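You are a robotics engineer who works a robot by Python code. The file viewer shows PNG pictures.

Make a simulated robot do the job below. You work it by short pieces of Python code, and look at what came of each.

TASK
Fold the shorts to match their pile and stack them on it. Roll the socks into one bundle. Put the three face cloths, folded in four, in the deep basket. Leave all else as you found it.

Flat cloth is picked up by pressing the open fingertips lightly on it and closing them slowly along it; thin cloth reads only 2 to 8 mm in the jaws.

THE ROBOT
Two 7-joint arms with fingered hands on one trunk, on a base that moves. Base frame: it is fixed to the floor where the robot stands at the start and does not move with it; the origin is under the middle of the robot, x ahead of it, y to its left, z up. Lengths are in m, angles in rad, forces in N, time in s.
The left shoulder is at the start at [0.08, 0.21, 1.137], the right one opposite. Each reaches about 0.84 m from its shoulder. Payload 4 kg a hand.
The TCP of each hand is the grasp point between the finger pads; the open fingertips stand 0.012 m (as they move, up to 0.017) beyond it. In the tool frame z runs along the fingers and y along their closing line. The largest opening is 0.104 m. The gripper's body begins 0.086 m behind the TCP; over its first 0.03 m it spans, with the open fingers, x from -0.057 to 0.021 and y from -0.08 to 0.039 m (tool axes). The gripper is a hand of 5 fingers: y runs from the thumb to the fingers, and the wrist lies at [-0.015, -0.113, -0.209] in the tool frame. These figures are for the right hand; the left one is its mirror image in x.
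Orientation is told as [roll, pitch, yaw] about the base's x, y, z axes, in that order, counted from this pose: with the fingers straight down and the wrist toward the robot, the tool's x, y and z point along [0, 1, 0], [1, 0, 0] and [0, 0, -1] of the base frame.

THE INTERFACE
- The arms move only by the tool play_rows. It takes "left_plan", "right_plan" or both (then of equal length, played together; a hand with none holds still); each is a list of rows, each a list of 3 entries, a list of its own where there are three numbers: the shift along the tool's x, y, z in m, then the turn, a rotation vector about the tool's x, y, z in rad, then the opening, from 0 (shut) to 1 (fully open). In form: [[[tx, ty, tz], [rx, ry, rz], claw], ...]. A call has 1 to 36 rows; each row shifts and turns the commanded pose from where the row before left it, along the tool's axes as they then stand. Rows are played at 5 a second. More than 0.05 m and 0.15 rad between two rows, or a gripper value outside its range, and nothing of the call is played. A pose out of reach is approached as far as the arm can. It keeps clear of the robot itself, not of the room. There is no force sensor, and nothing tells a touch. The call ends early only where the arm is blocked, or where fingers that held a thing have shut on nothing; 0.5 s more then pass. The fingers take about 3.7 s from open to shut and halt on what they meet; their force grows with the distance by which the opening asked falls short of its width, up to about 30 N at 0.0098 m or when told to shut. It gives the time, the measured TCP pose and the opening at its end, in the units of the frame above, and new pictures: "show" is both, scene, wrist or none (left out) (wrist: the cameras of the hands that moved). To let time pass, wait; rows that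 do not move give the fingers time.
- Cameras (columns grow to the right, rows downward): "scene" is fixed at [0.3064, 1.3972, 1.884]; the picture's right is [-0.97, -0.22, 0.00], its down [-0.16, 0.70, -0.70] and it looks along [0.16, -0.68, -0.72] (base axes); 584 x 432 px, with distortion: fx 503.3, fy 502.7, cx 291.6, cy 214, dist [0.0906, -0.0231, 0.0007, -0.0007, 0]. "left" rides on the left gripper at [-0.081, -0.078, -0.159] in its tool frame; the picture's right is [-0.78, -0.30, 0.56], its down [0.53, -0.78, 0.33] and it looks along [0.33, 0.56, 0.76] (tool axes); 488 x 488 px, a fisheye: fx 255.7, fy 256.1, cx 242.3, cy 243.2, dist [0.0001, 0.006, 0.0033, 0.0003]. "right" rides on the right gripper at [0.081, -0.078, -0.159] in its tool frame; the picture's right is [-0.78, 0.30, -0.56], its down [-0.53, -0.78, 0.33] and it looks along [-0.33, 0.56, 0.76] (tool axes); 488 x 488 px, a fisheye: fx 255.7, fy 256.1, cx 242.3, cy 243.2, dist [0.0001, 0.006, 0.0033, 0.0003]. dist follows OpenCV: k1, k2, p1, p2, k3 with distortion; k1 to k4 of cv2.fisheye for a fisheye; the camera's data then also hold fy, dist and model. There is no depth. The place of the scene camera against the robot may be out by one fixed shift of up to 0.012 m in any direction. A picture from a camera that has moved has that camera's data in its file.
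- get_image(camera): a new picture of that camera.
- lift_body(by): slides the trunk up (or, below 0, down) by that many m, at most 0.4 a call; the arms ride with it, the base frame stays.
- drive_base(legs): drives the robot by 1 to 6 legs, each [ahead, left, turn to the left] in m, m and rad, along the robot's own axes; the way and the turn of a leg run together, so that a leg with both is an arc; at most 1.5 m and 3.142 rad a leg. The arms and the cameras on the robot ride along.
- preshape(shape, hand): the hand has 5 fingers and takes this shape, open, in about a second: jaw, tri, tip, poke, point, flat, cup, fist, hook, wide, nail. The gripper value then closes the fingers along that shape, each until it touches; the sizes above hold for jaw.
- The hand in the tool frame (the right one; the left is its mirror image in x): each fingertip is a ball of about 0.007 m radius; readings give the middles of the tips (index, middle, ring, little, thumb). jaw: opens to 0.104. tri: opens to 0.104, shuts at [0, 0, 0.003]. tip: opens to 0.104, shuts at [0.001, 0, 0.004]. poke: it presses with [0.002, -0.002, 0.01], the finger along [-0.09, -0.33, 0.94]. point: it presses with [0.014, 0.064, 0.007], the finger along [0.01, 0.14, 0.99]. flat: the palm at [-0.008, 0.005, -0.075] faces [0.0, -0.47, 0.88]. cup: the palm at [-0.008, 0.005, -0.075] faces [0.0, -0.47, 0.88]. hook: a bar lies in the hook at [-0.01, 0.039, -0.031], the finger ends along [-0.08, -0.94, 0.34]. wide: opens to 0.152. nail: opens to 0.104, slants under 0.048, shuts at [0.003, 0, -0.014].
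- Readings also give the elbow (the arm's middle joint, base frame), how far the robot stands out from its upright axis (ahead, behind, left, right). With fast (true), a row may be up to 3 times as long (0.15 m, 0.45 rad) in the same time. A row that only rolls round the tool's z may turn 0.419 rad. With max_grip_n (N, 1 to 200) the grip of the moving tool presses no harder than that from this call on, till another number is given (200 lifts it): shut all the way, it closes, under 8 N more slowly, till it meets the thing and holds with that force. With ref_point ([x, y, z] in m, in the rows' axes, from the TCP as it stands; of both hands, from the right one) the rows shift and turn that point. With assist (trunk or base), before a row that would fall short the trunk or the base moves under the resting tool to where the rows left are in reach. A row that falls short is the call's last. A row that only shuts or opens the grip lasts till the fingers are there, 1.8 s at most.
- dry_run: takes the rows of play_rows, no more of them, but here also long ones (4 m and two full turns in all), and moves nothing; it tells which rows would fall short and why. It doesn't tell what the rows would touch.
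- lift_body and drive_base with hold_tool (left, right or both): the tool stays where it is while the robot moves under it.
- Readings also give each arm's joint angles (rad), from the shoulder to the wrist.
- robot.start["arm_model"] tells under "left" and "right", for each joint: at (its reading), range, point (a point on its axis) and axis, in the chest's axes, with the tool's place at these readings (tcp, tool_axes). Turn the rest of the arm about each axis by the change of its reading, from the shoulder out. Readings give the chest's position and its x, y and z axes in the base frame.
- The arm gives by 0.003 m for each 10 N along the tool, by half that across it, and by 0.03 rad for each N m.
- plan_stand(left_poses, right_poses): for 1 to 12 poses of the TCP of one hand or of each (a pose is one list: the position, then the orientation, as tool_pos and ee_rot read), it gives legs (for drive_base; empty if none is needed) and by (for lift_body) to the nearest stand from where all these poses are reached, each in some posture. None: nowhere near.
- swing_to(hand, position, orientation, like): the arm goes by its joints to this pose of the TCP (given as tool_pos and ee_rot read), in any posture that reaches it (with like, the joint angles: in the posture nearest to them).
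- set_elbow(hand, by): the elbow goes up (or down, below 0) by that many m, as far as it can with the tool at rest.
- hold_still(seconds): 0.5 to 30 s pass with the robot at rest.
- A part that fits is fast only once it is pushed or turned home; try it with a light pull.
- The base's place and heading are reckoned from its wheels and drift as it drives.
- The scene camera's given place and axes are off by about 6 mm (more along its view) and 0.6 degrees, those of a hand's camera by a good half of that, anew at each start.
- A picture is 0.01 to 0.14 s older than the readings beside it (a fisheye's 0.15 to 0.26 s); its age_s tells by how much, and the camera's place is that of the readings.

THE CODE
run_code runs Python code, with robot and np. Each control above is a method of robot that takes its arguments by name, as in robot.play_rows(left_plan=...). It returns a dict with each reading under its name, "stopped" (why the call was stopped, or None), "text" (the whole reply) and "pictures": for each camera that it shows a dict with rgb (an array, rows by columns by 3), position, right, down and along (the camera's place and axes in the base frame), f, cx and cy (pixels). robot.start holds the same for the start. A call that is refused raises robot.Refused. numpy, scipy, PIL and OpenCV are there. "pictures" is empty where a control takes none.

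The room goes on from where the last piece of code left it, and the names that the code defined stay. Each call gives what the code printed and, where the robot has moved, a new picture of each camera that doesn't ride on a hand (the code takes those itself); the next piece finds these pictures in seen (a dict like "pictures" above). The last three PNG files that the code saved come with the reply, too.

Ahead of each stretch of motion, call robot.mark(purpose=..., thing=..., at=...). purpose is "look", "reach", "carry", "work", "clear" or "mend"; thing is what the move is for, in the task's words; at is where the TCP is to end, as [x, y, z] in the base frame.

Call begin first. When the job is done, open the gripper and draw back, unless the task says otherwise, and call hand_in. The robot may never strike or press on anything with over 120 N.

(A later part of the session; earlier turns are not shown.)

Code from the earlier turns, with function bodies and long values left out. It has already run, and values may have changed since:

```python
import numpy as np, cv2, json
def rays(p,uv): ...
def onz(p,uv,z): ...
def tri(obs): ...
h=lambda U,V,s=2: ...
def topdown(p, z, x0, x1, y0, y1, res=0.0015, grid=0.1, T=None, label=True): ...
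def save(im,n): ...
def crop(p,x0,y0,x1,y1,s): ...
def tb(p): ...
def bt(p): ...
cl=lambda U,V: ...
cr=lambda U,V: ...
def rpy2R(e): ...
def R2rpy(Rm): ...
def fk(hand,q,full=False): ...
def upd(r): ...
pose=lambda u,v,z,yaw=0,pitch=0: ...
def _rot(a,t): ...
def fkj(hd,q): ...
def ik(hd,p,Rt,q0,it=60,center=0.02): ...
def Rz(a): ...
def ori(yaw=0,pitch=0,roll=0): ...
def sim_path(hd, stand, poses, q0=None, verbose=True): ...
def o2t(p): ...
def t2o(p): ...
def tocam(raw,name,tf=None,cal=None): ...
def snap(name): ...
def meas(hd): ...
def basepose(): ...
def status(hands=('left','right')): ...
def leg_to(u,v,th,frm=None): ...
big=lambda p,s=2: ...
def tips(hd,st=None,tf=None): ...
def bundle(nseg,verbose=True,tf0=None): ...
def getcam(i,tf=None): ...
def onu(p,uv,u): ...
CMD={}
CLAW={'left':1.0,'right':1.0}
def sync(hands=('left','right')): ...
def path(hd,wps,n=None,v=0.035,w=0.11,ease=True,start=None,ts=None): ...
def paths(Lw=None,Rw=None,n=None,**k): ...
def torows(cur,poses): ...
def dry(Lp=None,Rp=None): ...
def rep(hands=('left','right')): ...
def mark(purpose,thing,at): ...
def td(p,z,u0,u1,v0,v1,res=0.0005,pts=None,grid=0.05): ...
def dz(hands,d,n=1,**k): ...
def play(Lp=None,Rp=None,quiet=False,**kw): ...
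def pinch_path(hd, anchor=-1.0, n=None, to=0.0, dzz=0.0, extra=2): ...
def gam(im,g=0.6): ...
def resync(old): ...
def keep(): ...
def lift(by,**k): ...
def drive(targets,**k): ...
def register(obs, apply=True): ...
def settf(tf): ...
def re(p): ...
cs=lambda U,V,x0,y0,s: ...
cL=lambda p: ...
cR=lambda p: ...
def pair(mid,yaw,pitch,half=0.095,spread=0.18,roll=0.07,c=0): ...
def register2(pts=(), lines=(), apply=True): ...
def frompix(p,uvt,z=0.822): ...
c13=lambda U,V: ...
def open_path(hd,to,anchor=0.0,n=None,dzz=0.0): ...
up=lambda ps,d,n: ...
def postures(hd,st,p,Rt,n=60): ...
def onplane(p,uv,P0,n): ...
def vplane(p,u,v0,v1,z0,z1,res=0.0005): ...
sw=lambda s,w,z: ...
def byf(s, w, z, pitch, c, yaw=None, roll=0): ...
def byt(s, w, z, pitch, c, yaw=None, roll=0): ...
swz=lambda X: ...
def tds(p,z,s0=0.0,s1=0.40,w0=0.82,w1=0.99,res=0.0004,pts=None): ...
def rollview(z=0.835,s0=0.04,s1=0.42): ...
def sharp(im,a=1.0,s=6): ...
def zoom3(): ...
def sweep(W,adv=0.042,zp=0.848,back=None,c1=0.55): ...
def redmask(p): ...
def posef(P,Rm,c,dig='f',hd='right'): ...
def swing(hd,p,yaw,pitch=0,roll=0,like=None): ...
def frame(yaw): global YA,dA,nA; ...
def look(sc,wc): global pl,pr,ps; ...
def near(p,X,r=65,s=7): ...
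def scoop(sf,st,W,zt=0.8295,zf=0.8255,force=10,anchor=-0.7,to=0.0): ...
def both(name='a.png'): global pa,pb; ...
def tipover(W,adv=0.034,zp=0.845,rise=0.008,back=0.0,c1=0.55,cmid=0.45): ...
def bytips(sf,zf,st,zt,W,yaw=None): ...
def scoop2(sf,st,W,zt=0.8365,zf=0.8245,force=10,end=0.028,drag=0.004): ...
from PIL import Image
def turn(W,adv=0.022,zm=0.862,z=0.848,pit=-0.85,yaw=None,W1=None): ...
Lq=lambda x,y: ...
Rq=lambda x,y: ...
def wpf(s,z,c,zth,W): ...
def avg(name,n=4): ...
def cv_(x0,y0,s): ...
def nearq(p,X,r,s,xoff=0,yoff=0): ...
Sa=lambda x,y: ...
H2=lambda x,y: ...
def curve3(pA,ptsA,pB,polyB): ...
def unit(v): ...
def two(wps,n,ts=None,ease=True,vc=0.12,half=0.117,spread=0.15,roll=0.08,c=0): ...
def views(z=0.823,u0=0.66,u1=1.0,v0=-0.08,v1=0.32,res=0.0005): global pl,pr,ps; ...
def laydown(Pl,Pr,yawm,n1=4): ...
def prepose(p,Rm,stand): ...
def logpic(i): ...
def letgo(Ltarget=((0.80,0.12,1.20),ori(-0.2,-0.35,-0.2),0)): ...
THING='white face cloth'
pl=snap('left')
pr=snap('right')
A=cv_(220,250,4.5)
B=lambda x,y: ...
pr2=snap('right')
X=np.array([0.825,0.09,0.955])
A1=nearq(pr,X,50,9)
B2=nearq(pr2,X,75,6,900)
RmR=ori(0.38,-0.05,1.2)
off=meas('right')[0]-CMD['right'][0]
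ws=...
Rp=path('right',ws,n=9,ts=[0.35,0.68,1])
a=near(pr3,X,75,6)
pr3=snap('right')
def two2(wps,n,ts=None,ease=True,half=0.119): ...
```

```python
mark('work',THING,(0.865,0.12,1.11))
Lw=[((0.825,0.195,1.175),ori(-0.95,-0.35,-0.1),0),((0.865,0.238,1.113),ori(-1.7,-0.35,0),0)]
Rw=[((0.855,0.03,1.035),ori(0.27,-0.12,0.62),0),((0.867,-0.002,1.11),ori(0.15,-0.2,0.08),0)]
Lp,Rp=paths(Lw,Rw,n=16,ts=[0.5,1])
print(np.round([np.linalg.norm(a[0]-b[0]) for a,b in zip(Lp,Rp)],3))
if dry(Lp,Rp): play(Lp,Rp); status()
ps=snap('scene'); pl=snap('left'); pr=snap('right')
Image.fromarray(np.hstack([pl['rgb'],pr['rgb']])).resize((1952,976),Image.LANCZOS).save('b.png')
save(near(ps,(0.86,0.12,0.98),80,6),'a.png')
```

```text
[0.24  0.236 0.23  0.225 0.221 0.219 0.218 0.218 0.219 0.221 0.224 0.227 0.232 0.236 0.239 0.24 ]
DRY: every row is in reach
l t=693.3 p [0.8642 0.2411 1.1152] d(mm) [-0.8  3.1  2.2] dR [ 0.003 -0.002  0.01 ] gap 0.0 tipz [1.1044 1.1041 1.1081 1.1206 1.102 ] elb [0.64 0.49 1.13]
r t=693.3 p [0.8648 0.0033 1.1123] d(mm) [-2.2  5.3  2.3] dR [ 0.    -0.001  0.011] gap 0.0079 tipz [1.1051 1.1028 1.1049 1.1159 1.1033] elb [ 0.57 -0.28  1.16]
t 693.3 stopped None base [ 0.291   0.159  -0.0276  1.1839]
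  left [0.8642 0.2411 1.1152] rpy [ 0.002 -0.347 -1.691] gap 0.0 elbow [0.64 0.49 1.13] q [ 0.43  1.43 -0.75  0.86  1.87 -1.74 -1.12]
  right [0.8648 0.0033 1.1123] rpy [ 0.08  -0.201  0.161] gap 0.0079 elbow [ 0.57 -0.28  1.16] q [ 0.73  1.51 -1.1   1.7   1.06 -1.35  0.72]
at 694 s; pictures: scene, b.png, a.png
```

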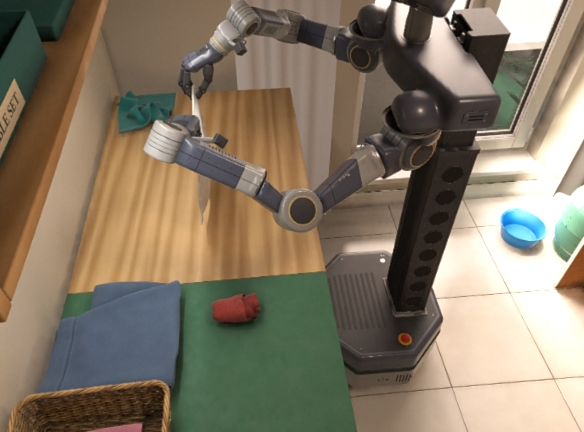

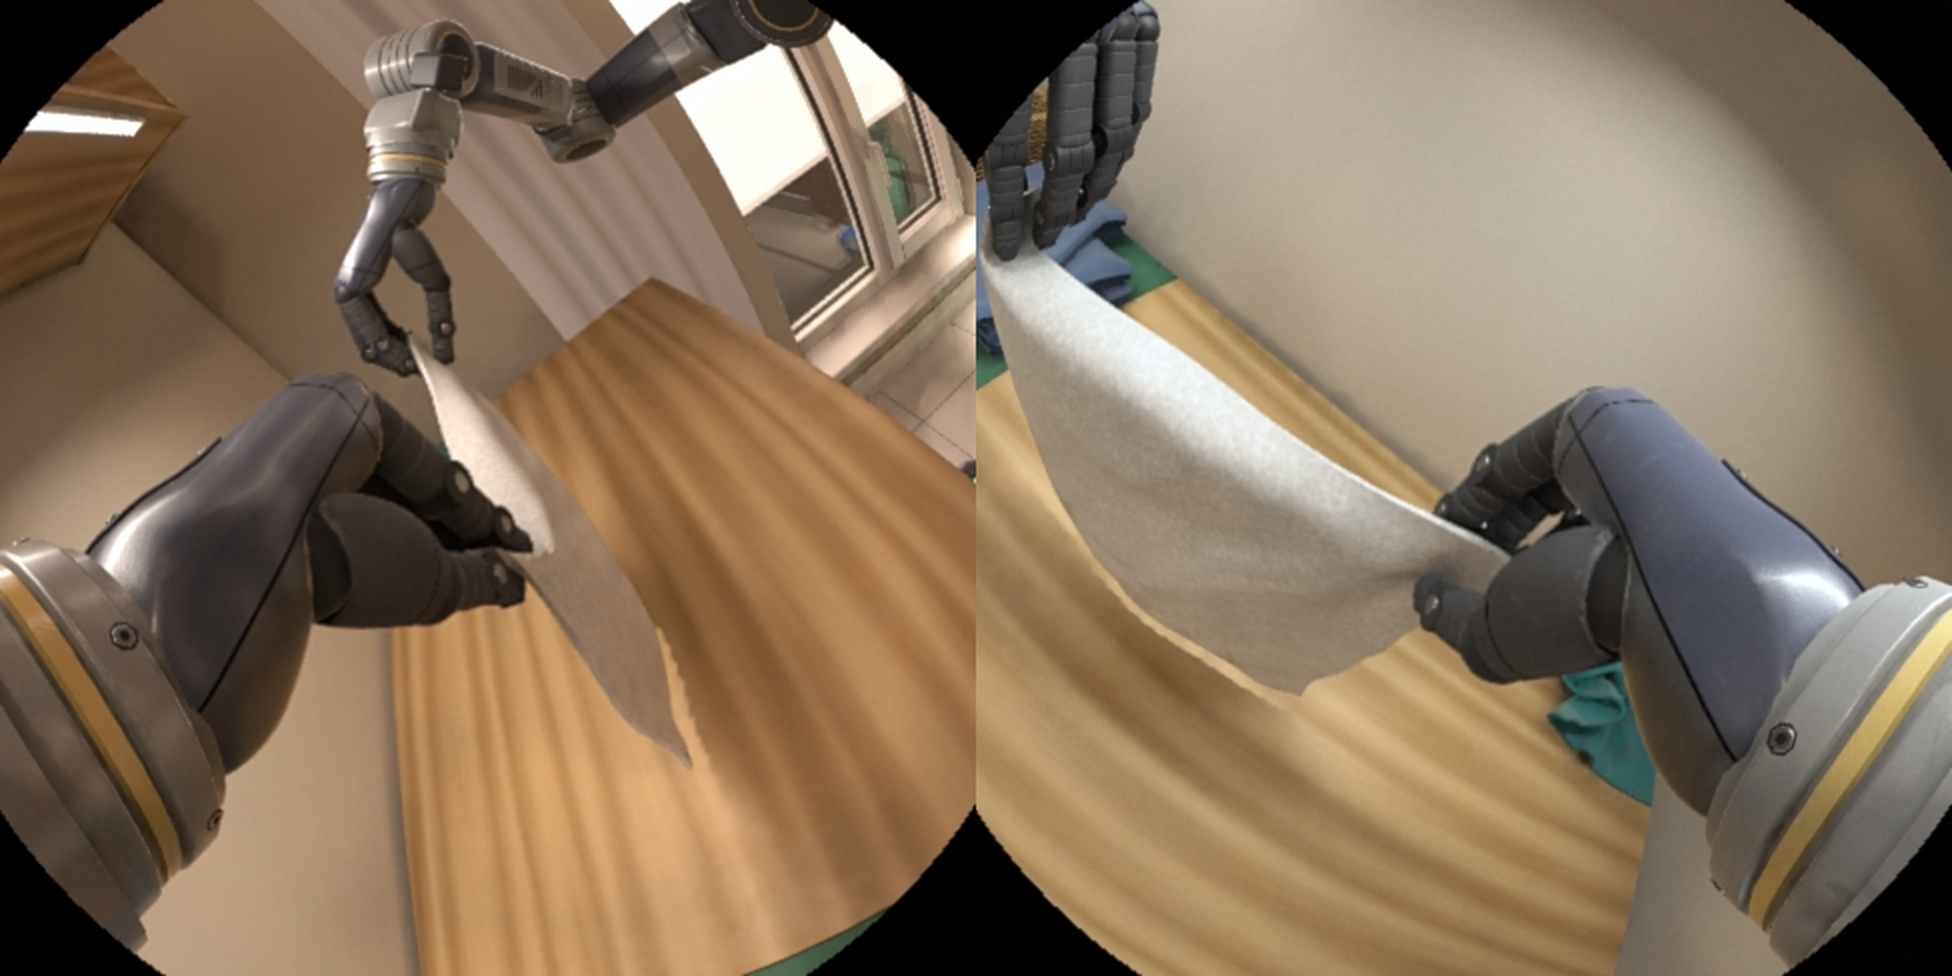

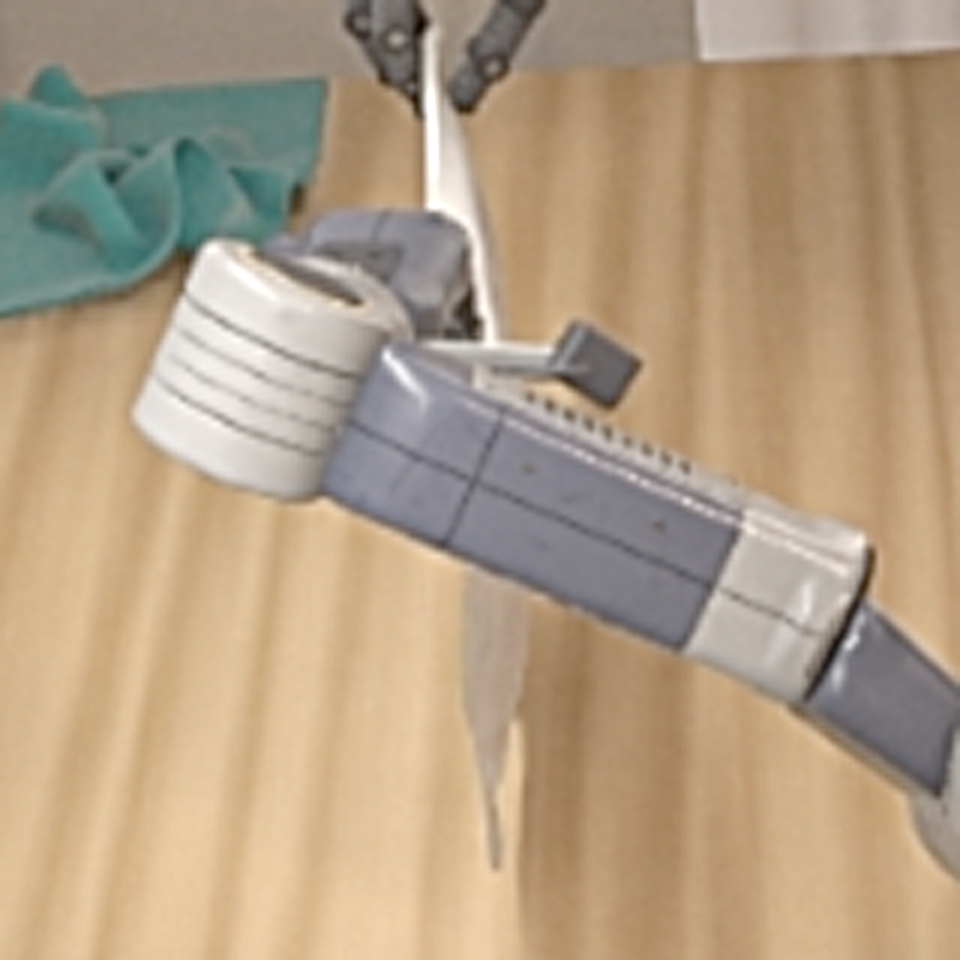

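```python
S6=nearq(ps,(0.86,0.12,0.98),80,6)
print(tri([(pl,H2(692,768)),(ps,S6(497,868))]))
d=rays(pr,H2(326,695))[0]
for z in (0.835,0.845,0.855): print(onz(pr,H2(326,695),z))
```

```text
(array([0.872 , 0.2739, 0.8874]), [0.0087, 0.0087])
[[ 0.8918 -0.0176  0.835 ]]
[[ 0.8884 -0.0159  0.845 ]]
[[ 0.885  -0.0143  0.855 ]]
at 694 s; pictures: none, as the robot has not moved
```

```python
def two3(wps,n,ts=None,ease=True,half=0.121,lo=(-1.7,-0.35,0),dzl=0.003):
    Lw=[];Rw=[]
    for w in wps:
        u,z,pit,v,yw=w[:5]; l=w[5] if len(w)>5 else lo
        a,b=pair((u,v,z),yw,pit,half=half,spread=0.15,roll=0.07); Lw.append((a[0]+[0,0,dzl],ori(yw+l[0],l[1],l[2]),0)); Rw.append(b)
    return paths(Lw,Rw,n=n,ts=ts,ease=ease)
mark('work',THING,(0.72,0.118,0.93))
Lp,Rp=two3([(0.863,1.09,-0.2,0.118,0),(0.833,1.068,-0.25,0.118,0),(0.718,0.930,-0.2,0.118,0)],n=16,ts=[0.17,0.36,1])
if dry(Lp,Rp): play(Lp,Rp)
views(u0=0.62,u1=0.96); save(near(ps,(0.78,0.12,0.86),70,7),'c.png')
```

```text
DRY: every row is in reach
l t=697.4 p [0.7167 0.2418 0.9346] d(mm) [-1.3  2.8  1.6] dR [ 0.001 -0.002  0.005] gap 0.0 tipz [0.9239 0.9233 0.9275 0.94   0.9214] elb [0.5  0.51 0.96]
r t=697.4 p [0.7155 0.0014 0.9321] d(mm) [-2.5  4.4  2.1] dR [-0.004  0.002  0.007] gap 0.0076 tipz [0.9247 0.9232 0.9251 0.9363 0.9237] elb [ 0.44 -0.31  1.03]
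at 698 s; pictures: scene, b.png, a.png, c.png
```

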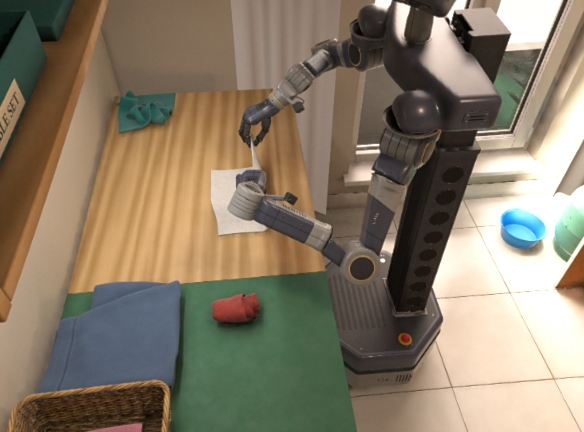

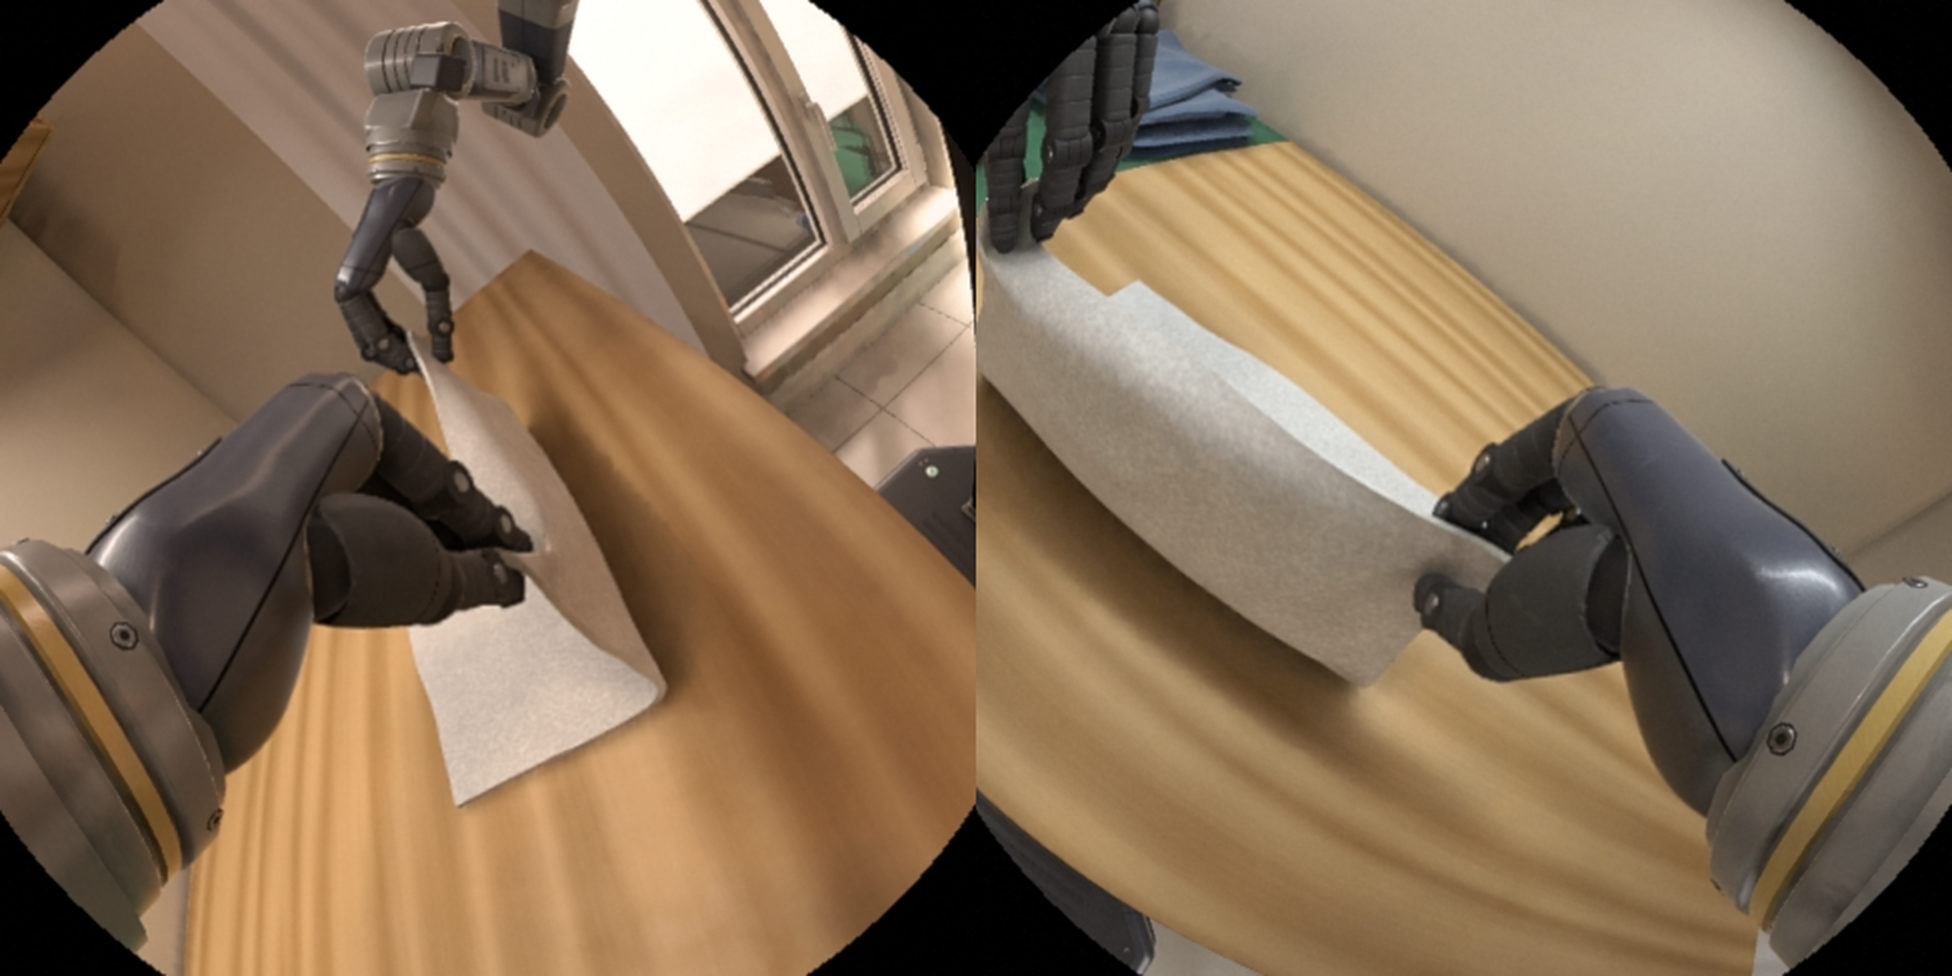

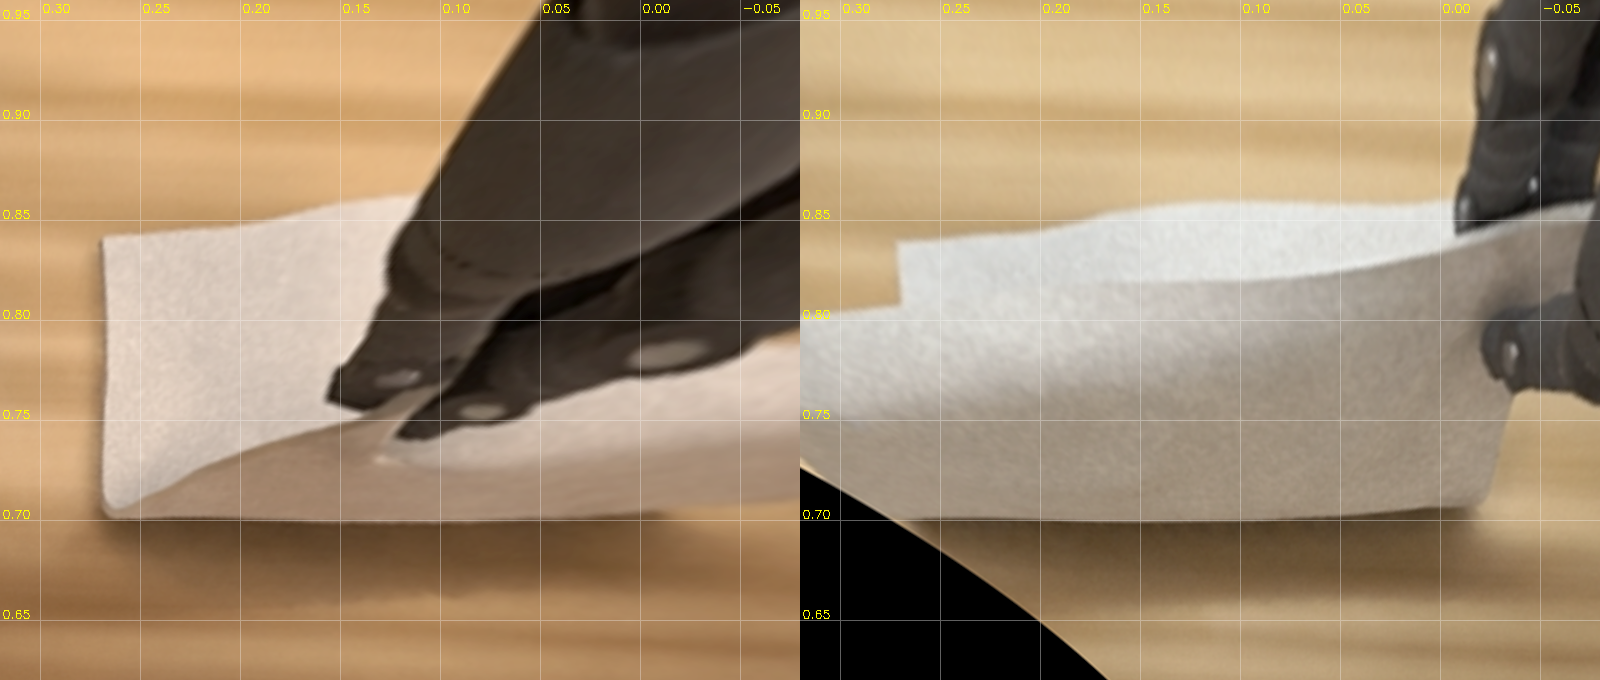

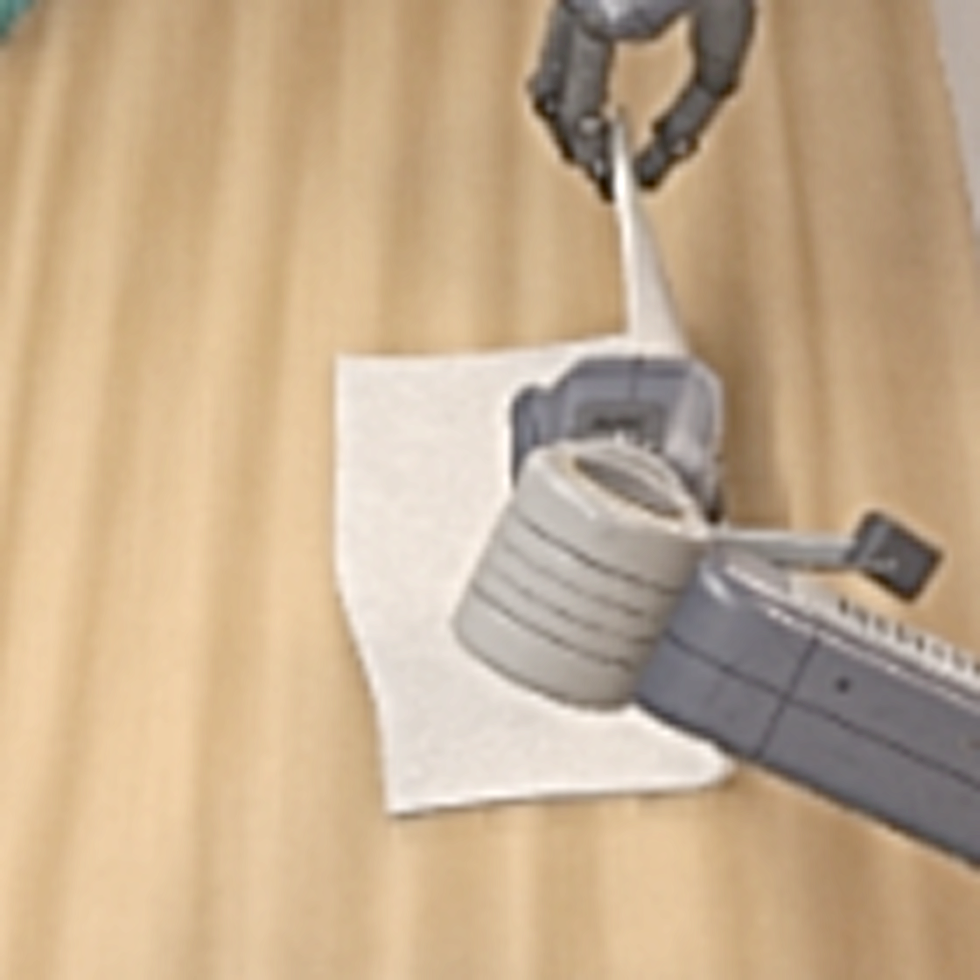

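```python
print(onz(ps,nearq(ps,(0.78,0.12,0.86),70,7)(337,353),0.823),onz(ps,nearq(ps,(0.78,0.12,0.86),70,7)(388,812),0.823))
mark('work',THING,(0.83,0.12,0.85))
Lp,Rp=two3([(0.762,0.914,0.0,0.119,0.0,(-1.68,-0.3,0)),(0.802,0.885,0.18,0.12,0.01,(-1.65,-0.25,0)),(0.826,0.853,0.28,0.1205,0.02,(-1.62,-0.2,0))],n=12,ts=[0.36,0.7,1],half=0.121,dzl=0)
if dry(Lp,Rp): play(Lp,Rp)
views(u0=0.62,u1=0.96,z=0.826); save(near(ps,(0.78,0.12,0.85),70,7),'c.png')
```

```text
[[ 0.8513 -0.0253  0.823 ]] [[0.8306 0.2605 0.823 ]]
DRY: every row is in reach
l t=700.4 p [0.8236 0.2458 0.855 ] d(mm) [0.  4.3 2. ] dR [ 0.003 -0.002  0.004] gap 0.0 tipz [0.8434 0.843  0.8479 0.8605 0.8426] elb [0.56 0.49 0.98]
r t=700.4 p [0.8258 0.0045 0.8552] d(mm) [-2.6  4.9  2.2] dR [-0.002  0.003  0.009] gap 0.0063 tipz [0.8417 0.8427 0.8449 0.8552 0.8479] elb [ 0.57 -0.25  1.07]
at 700 s; pictures: scene, b.png, a.png, c.png
```

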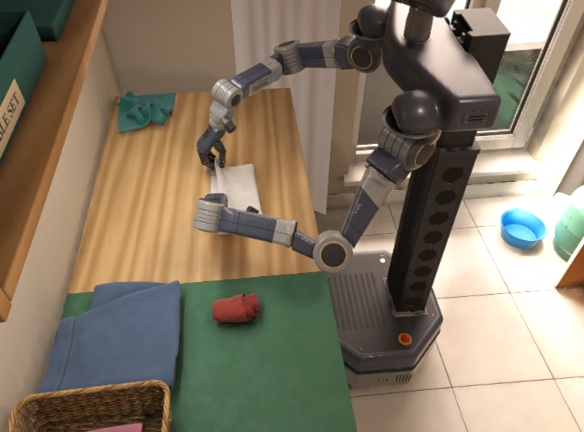

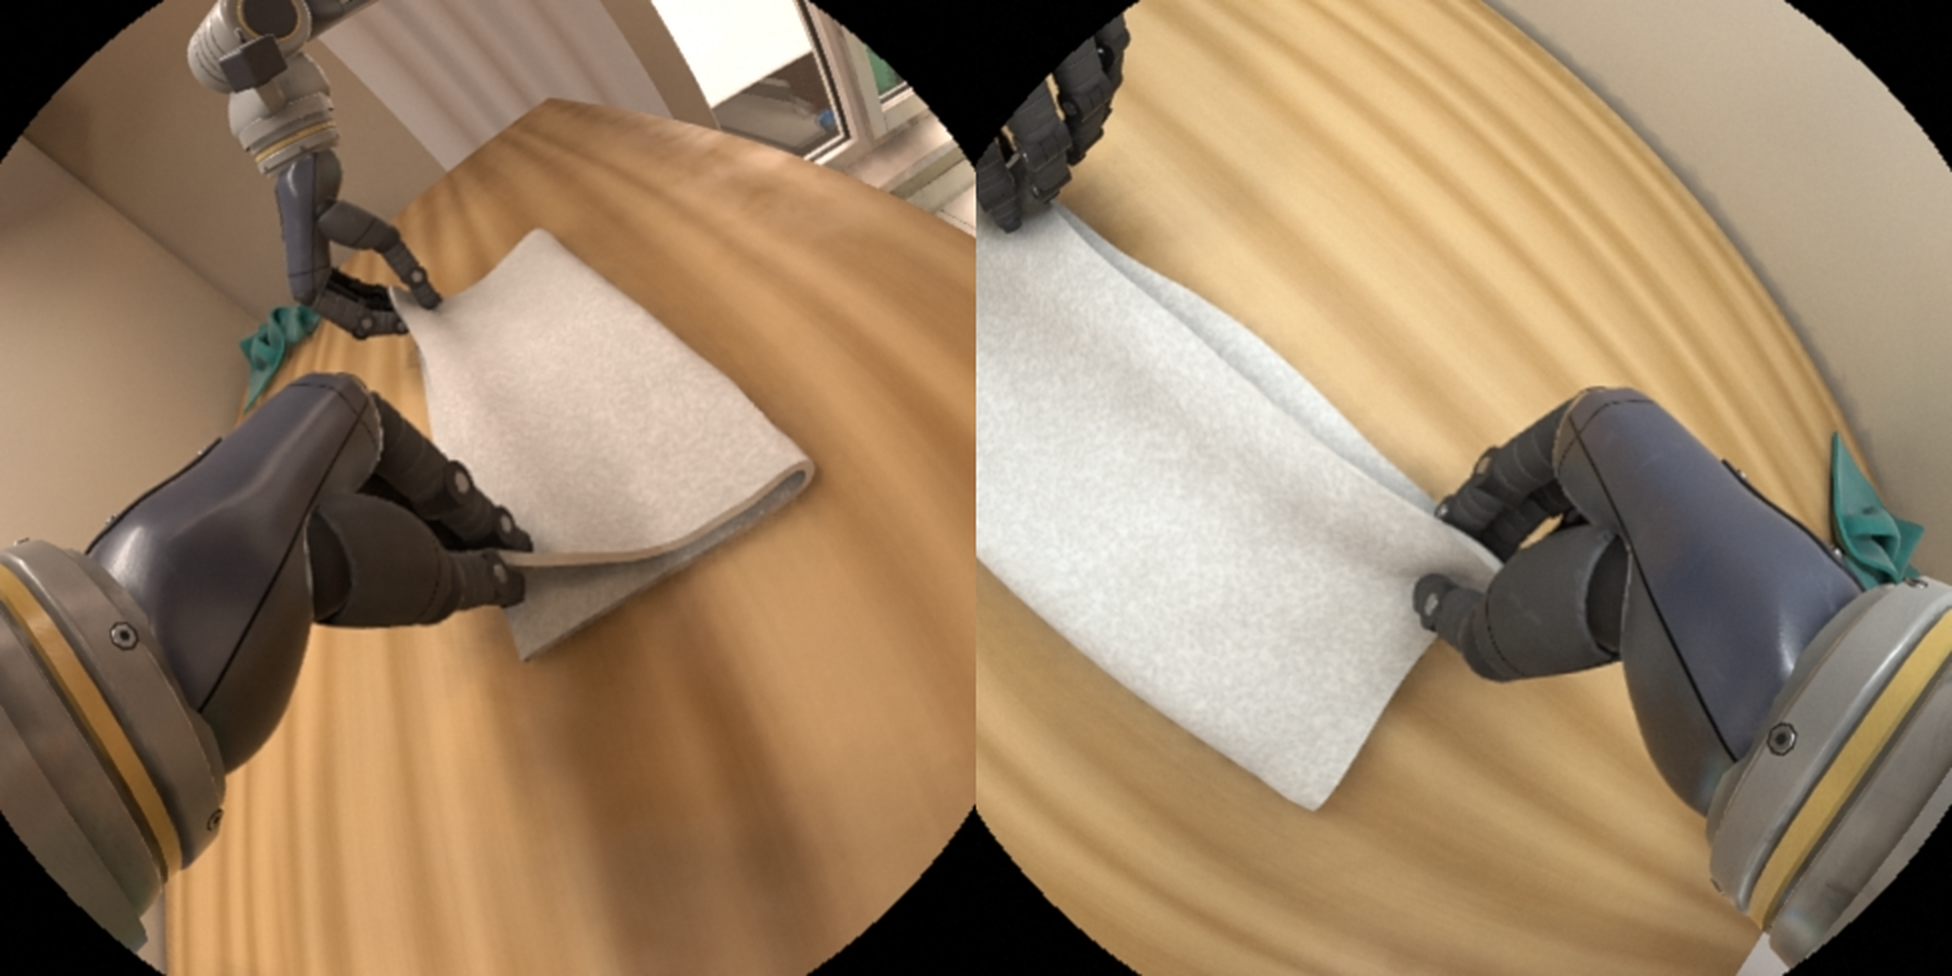

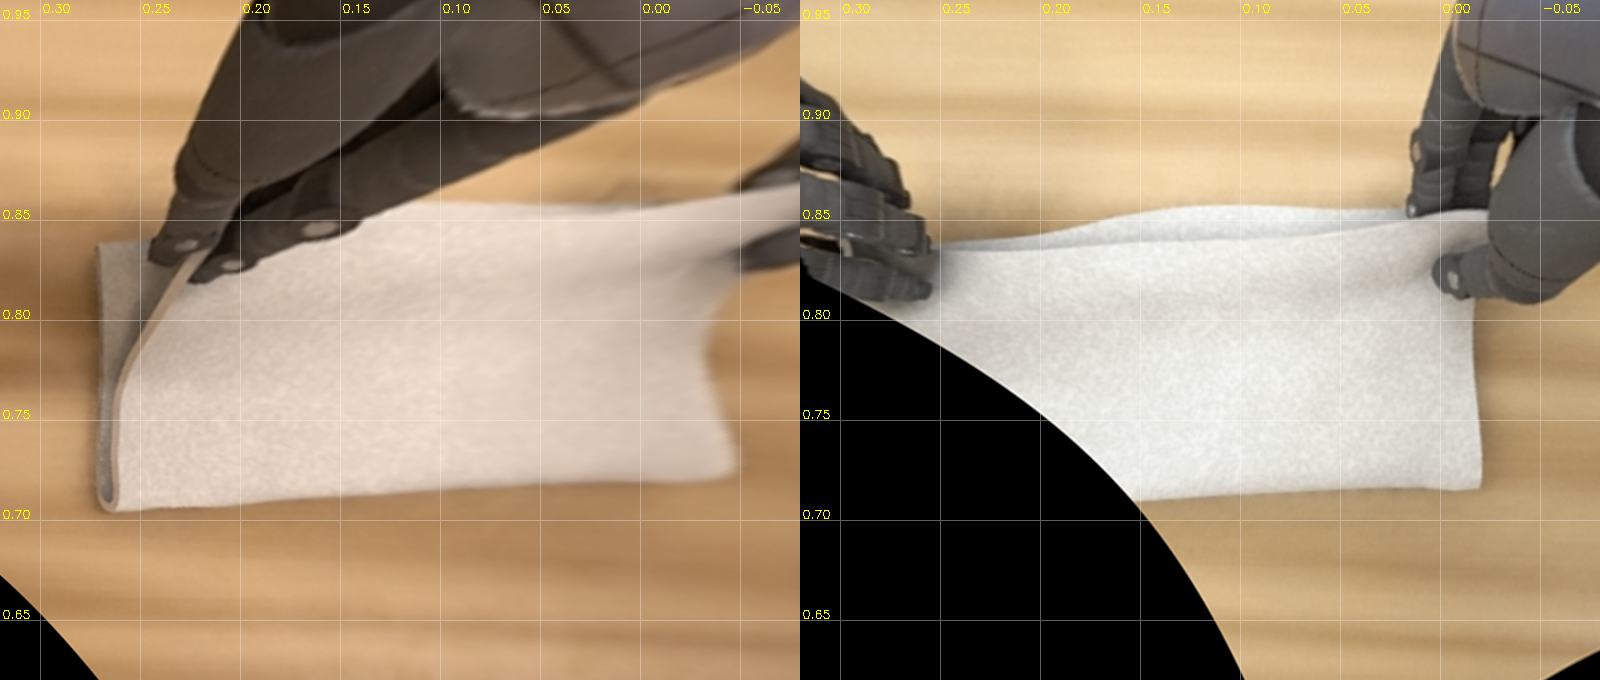

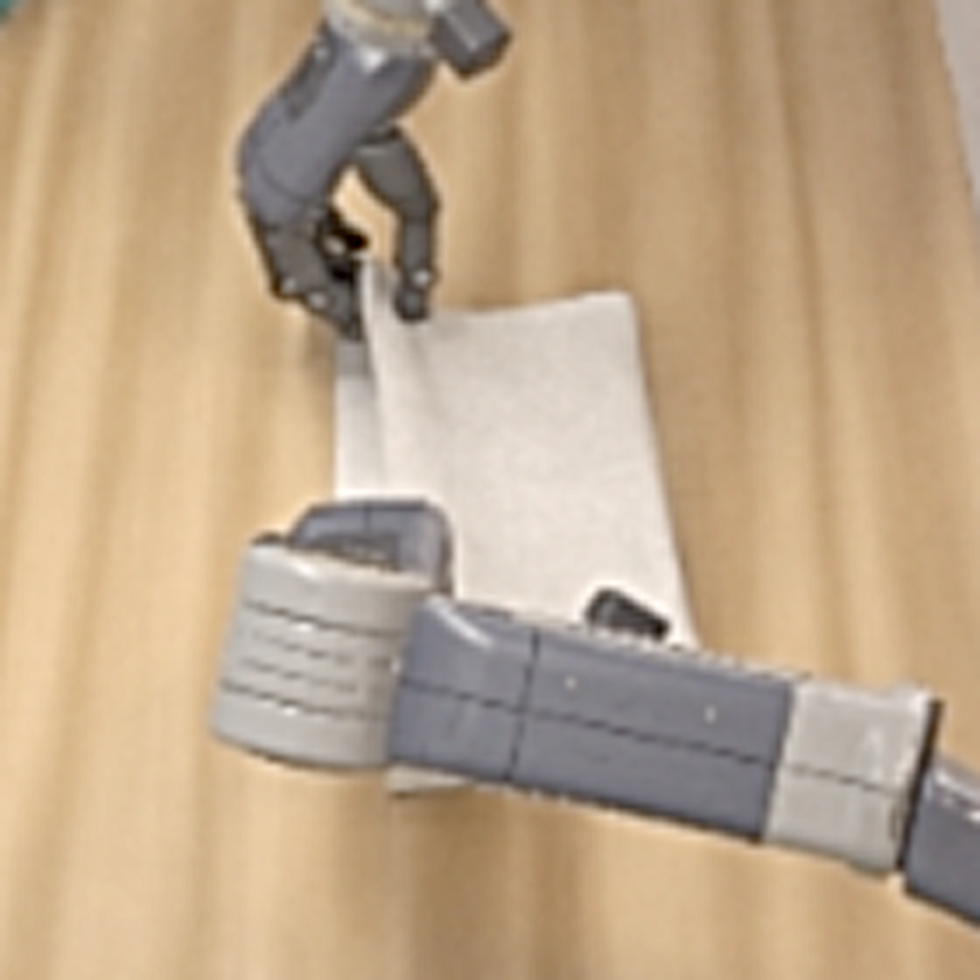

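```python
status()
```

```text
t 700.4 stopped None base [ 0.291   0.1591 -0.0276  1.1838]
  left [0.8236 0.2458 0.855 ] rpy [ 0.002 -0.197 -1.597] gap 0.0 elbow [0.56 0.49 0.98] q [ 0.59  0.88 -0.96  1.14  1.51 -1.46 -1.3 ]
  right [0.8258 0.0045 0.8552] rpy [0.068 0.283 0.178] gap 0.0063 elbow [ 0.57 -0.25  1.07] q [ 0.65  1.18 -1.48  1.45  1.02 -1.27  0.62]
at 700 s; pictures: none, as the robot has not moved
```

```python
print(CMD['left'][0],R2rpy(CMD['left'][1]),CMD['right'][0],R2rpy(CMD['right'][1]),CLAW)
views(0.826,0.66,0.95,-0.08,0.32)
save(sharp(crop(ps['rgb'],150,60,450,260,3)) if False else ps['rgb'],'c.png')
```

```text
[0.8236 0.2415 0.853 ] [ 0.  -0.2 -1.6] [ 0.8284 -0.0005  0.853 ] [0.07 0.28 0.17] {'left': 0.0, 'right': 0.0}
at 700 s; pictures: b.png, a.png, c.png
```

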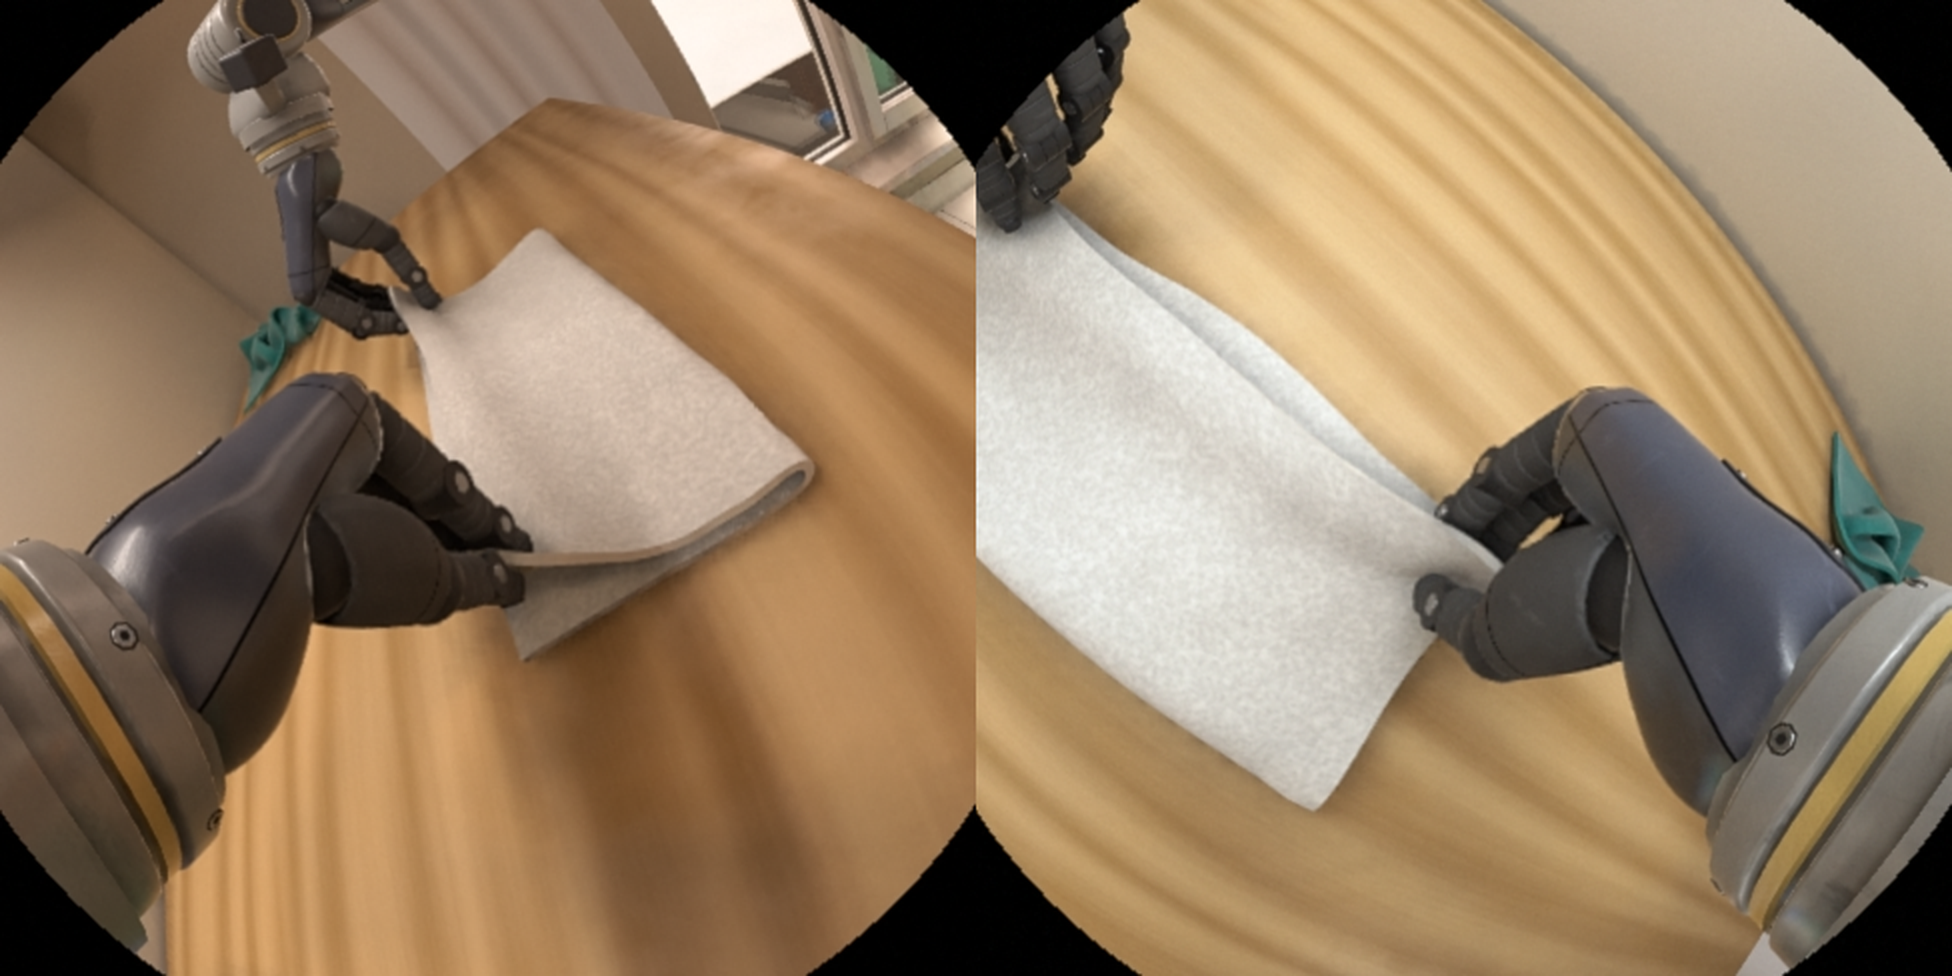

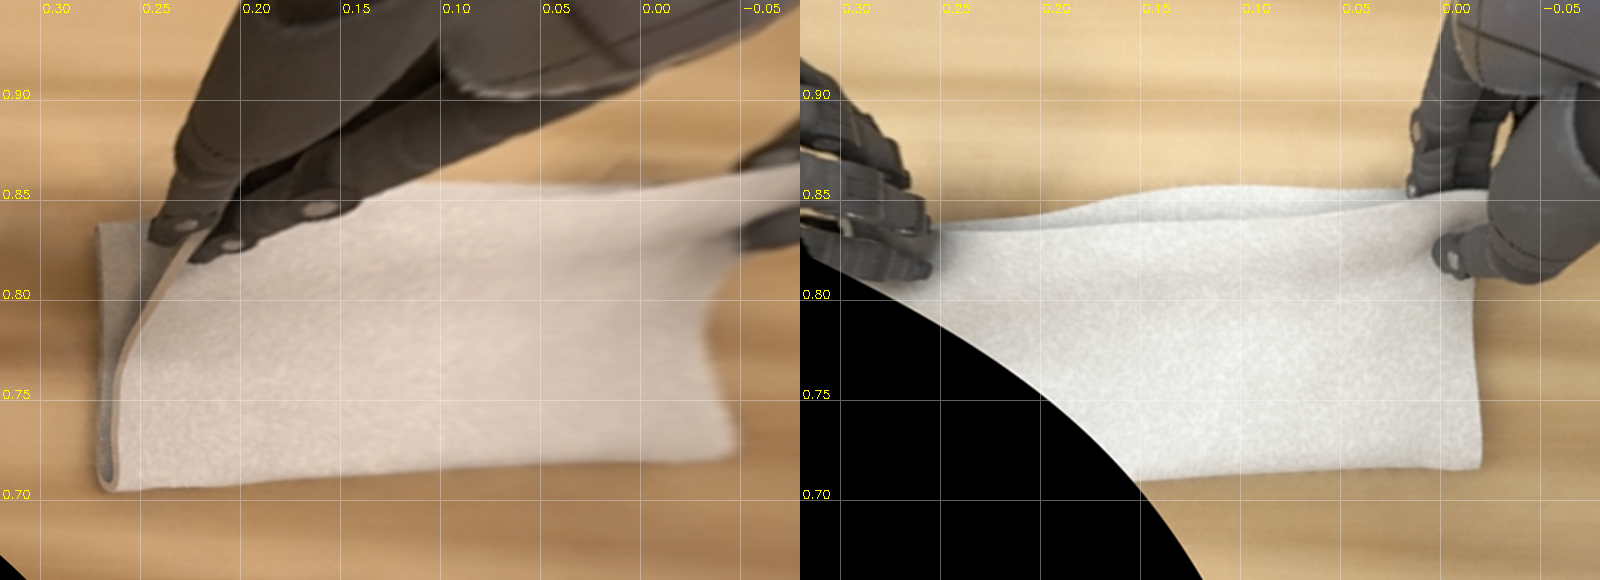

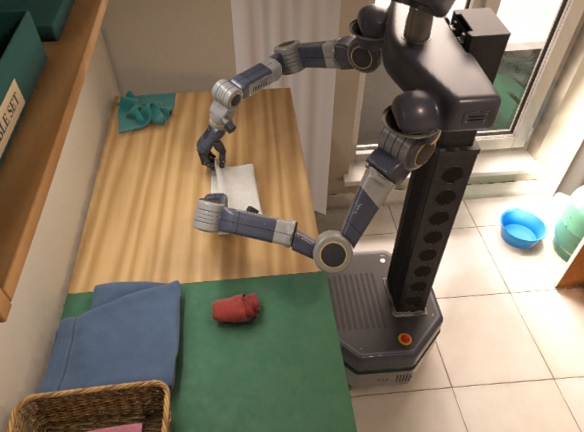

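```python
_,Rp=laydown((0.83,0.24,0.838),(0.837,0.0005,0.838),0.02)
a=(np.array([0.830,0.242,0.838]),ori(-1.6,-0.22,0),0.0)
F=a[0]+a[1]@np.array([-0.006,0.007+0.052*0.06,0.004])
Lp=path('left',[a],n=4)
Lp+=path('left',[posef(F+[0,0,0.001],ori(-1.6,-0.08,0),0.2,'f','left'),posef(F+[0,0,0.001],ori(-1.6,0.03,0),0.40,'f','left')],n=9,start=a,ease=False,ts=[0.5,1])
b=Lp[-1]; Lp+=path('left',[(b[0]+[0,0.002,0.03],b[1],0.45)],n=4,start=b,ease=False)
print(len(Lp),len(Rp),Lp[-1][0],Rp[-1][0])
mark('work','white face cloth',(0.83,0.242,0.838))
if dry(Lp,Rp): play(Lp,Rp)
views(0.826,0.66,0.95,-0.08,0.32)
```

```text
17 17 [0.8305 0.2609 0.8721] [0.856  0.0034 0.8728]
DRY: every row is in reach
l t=704.3 p [0.8299 0.265  0.8745] d(mm) [-0.6  4.1  2.4] dR [ 0.003 -0.007  0.007] gap 0.0459 tipz [0.8632 0.8626 0.8673 0.8787 0.8651] elb [0.58 0.5  1.01]
r t=704.3 p [0.8529 0.0082 0.8752] d(mm) [-3.1  4.7  2.4] dR [-0.     0.002  0.008] gap 0.0452 tipz [0.8654 0.8644 0.8683 0.8794 0.8642] elb [ 0.54 -0.27  1.05]
at 704 s; pictures: scene, b.png, a.png
```

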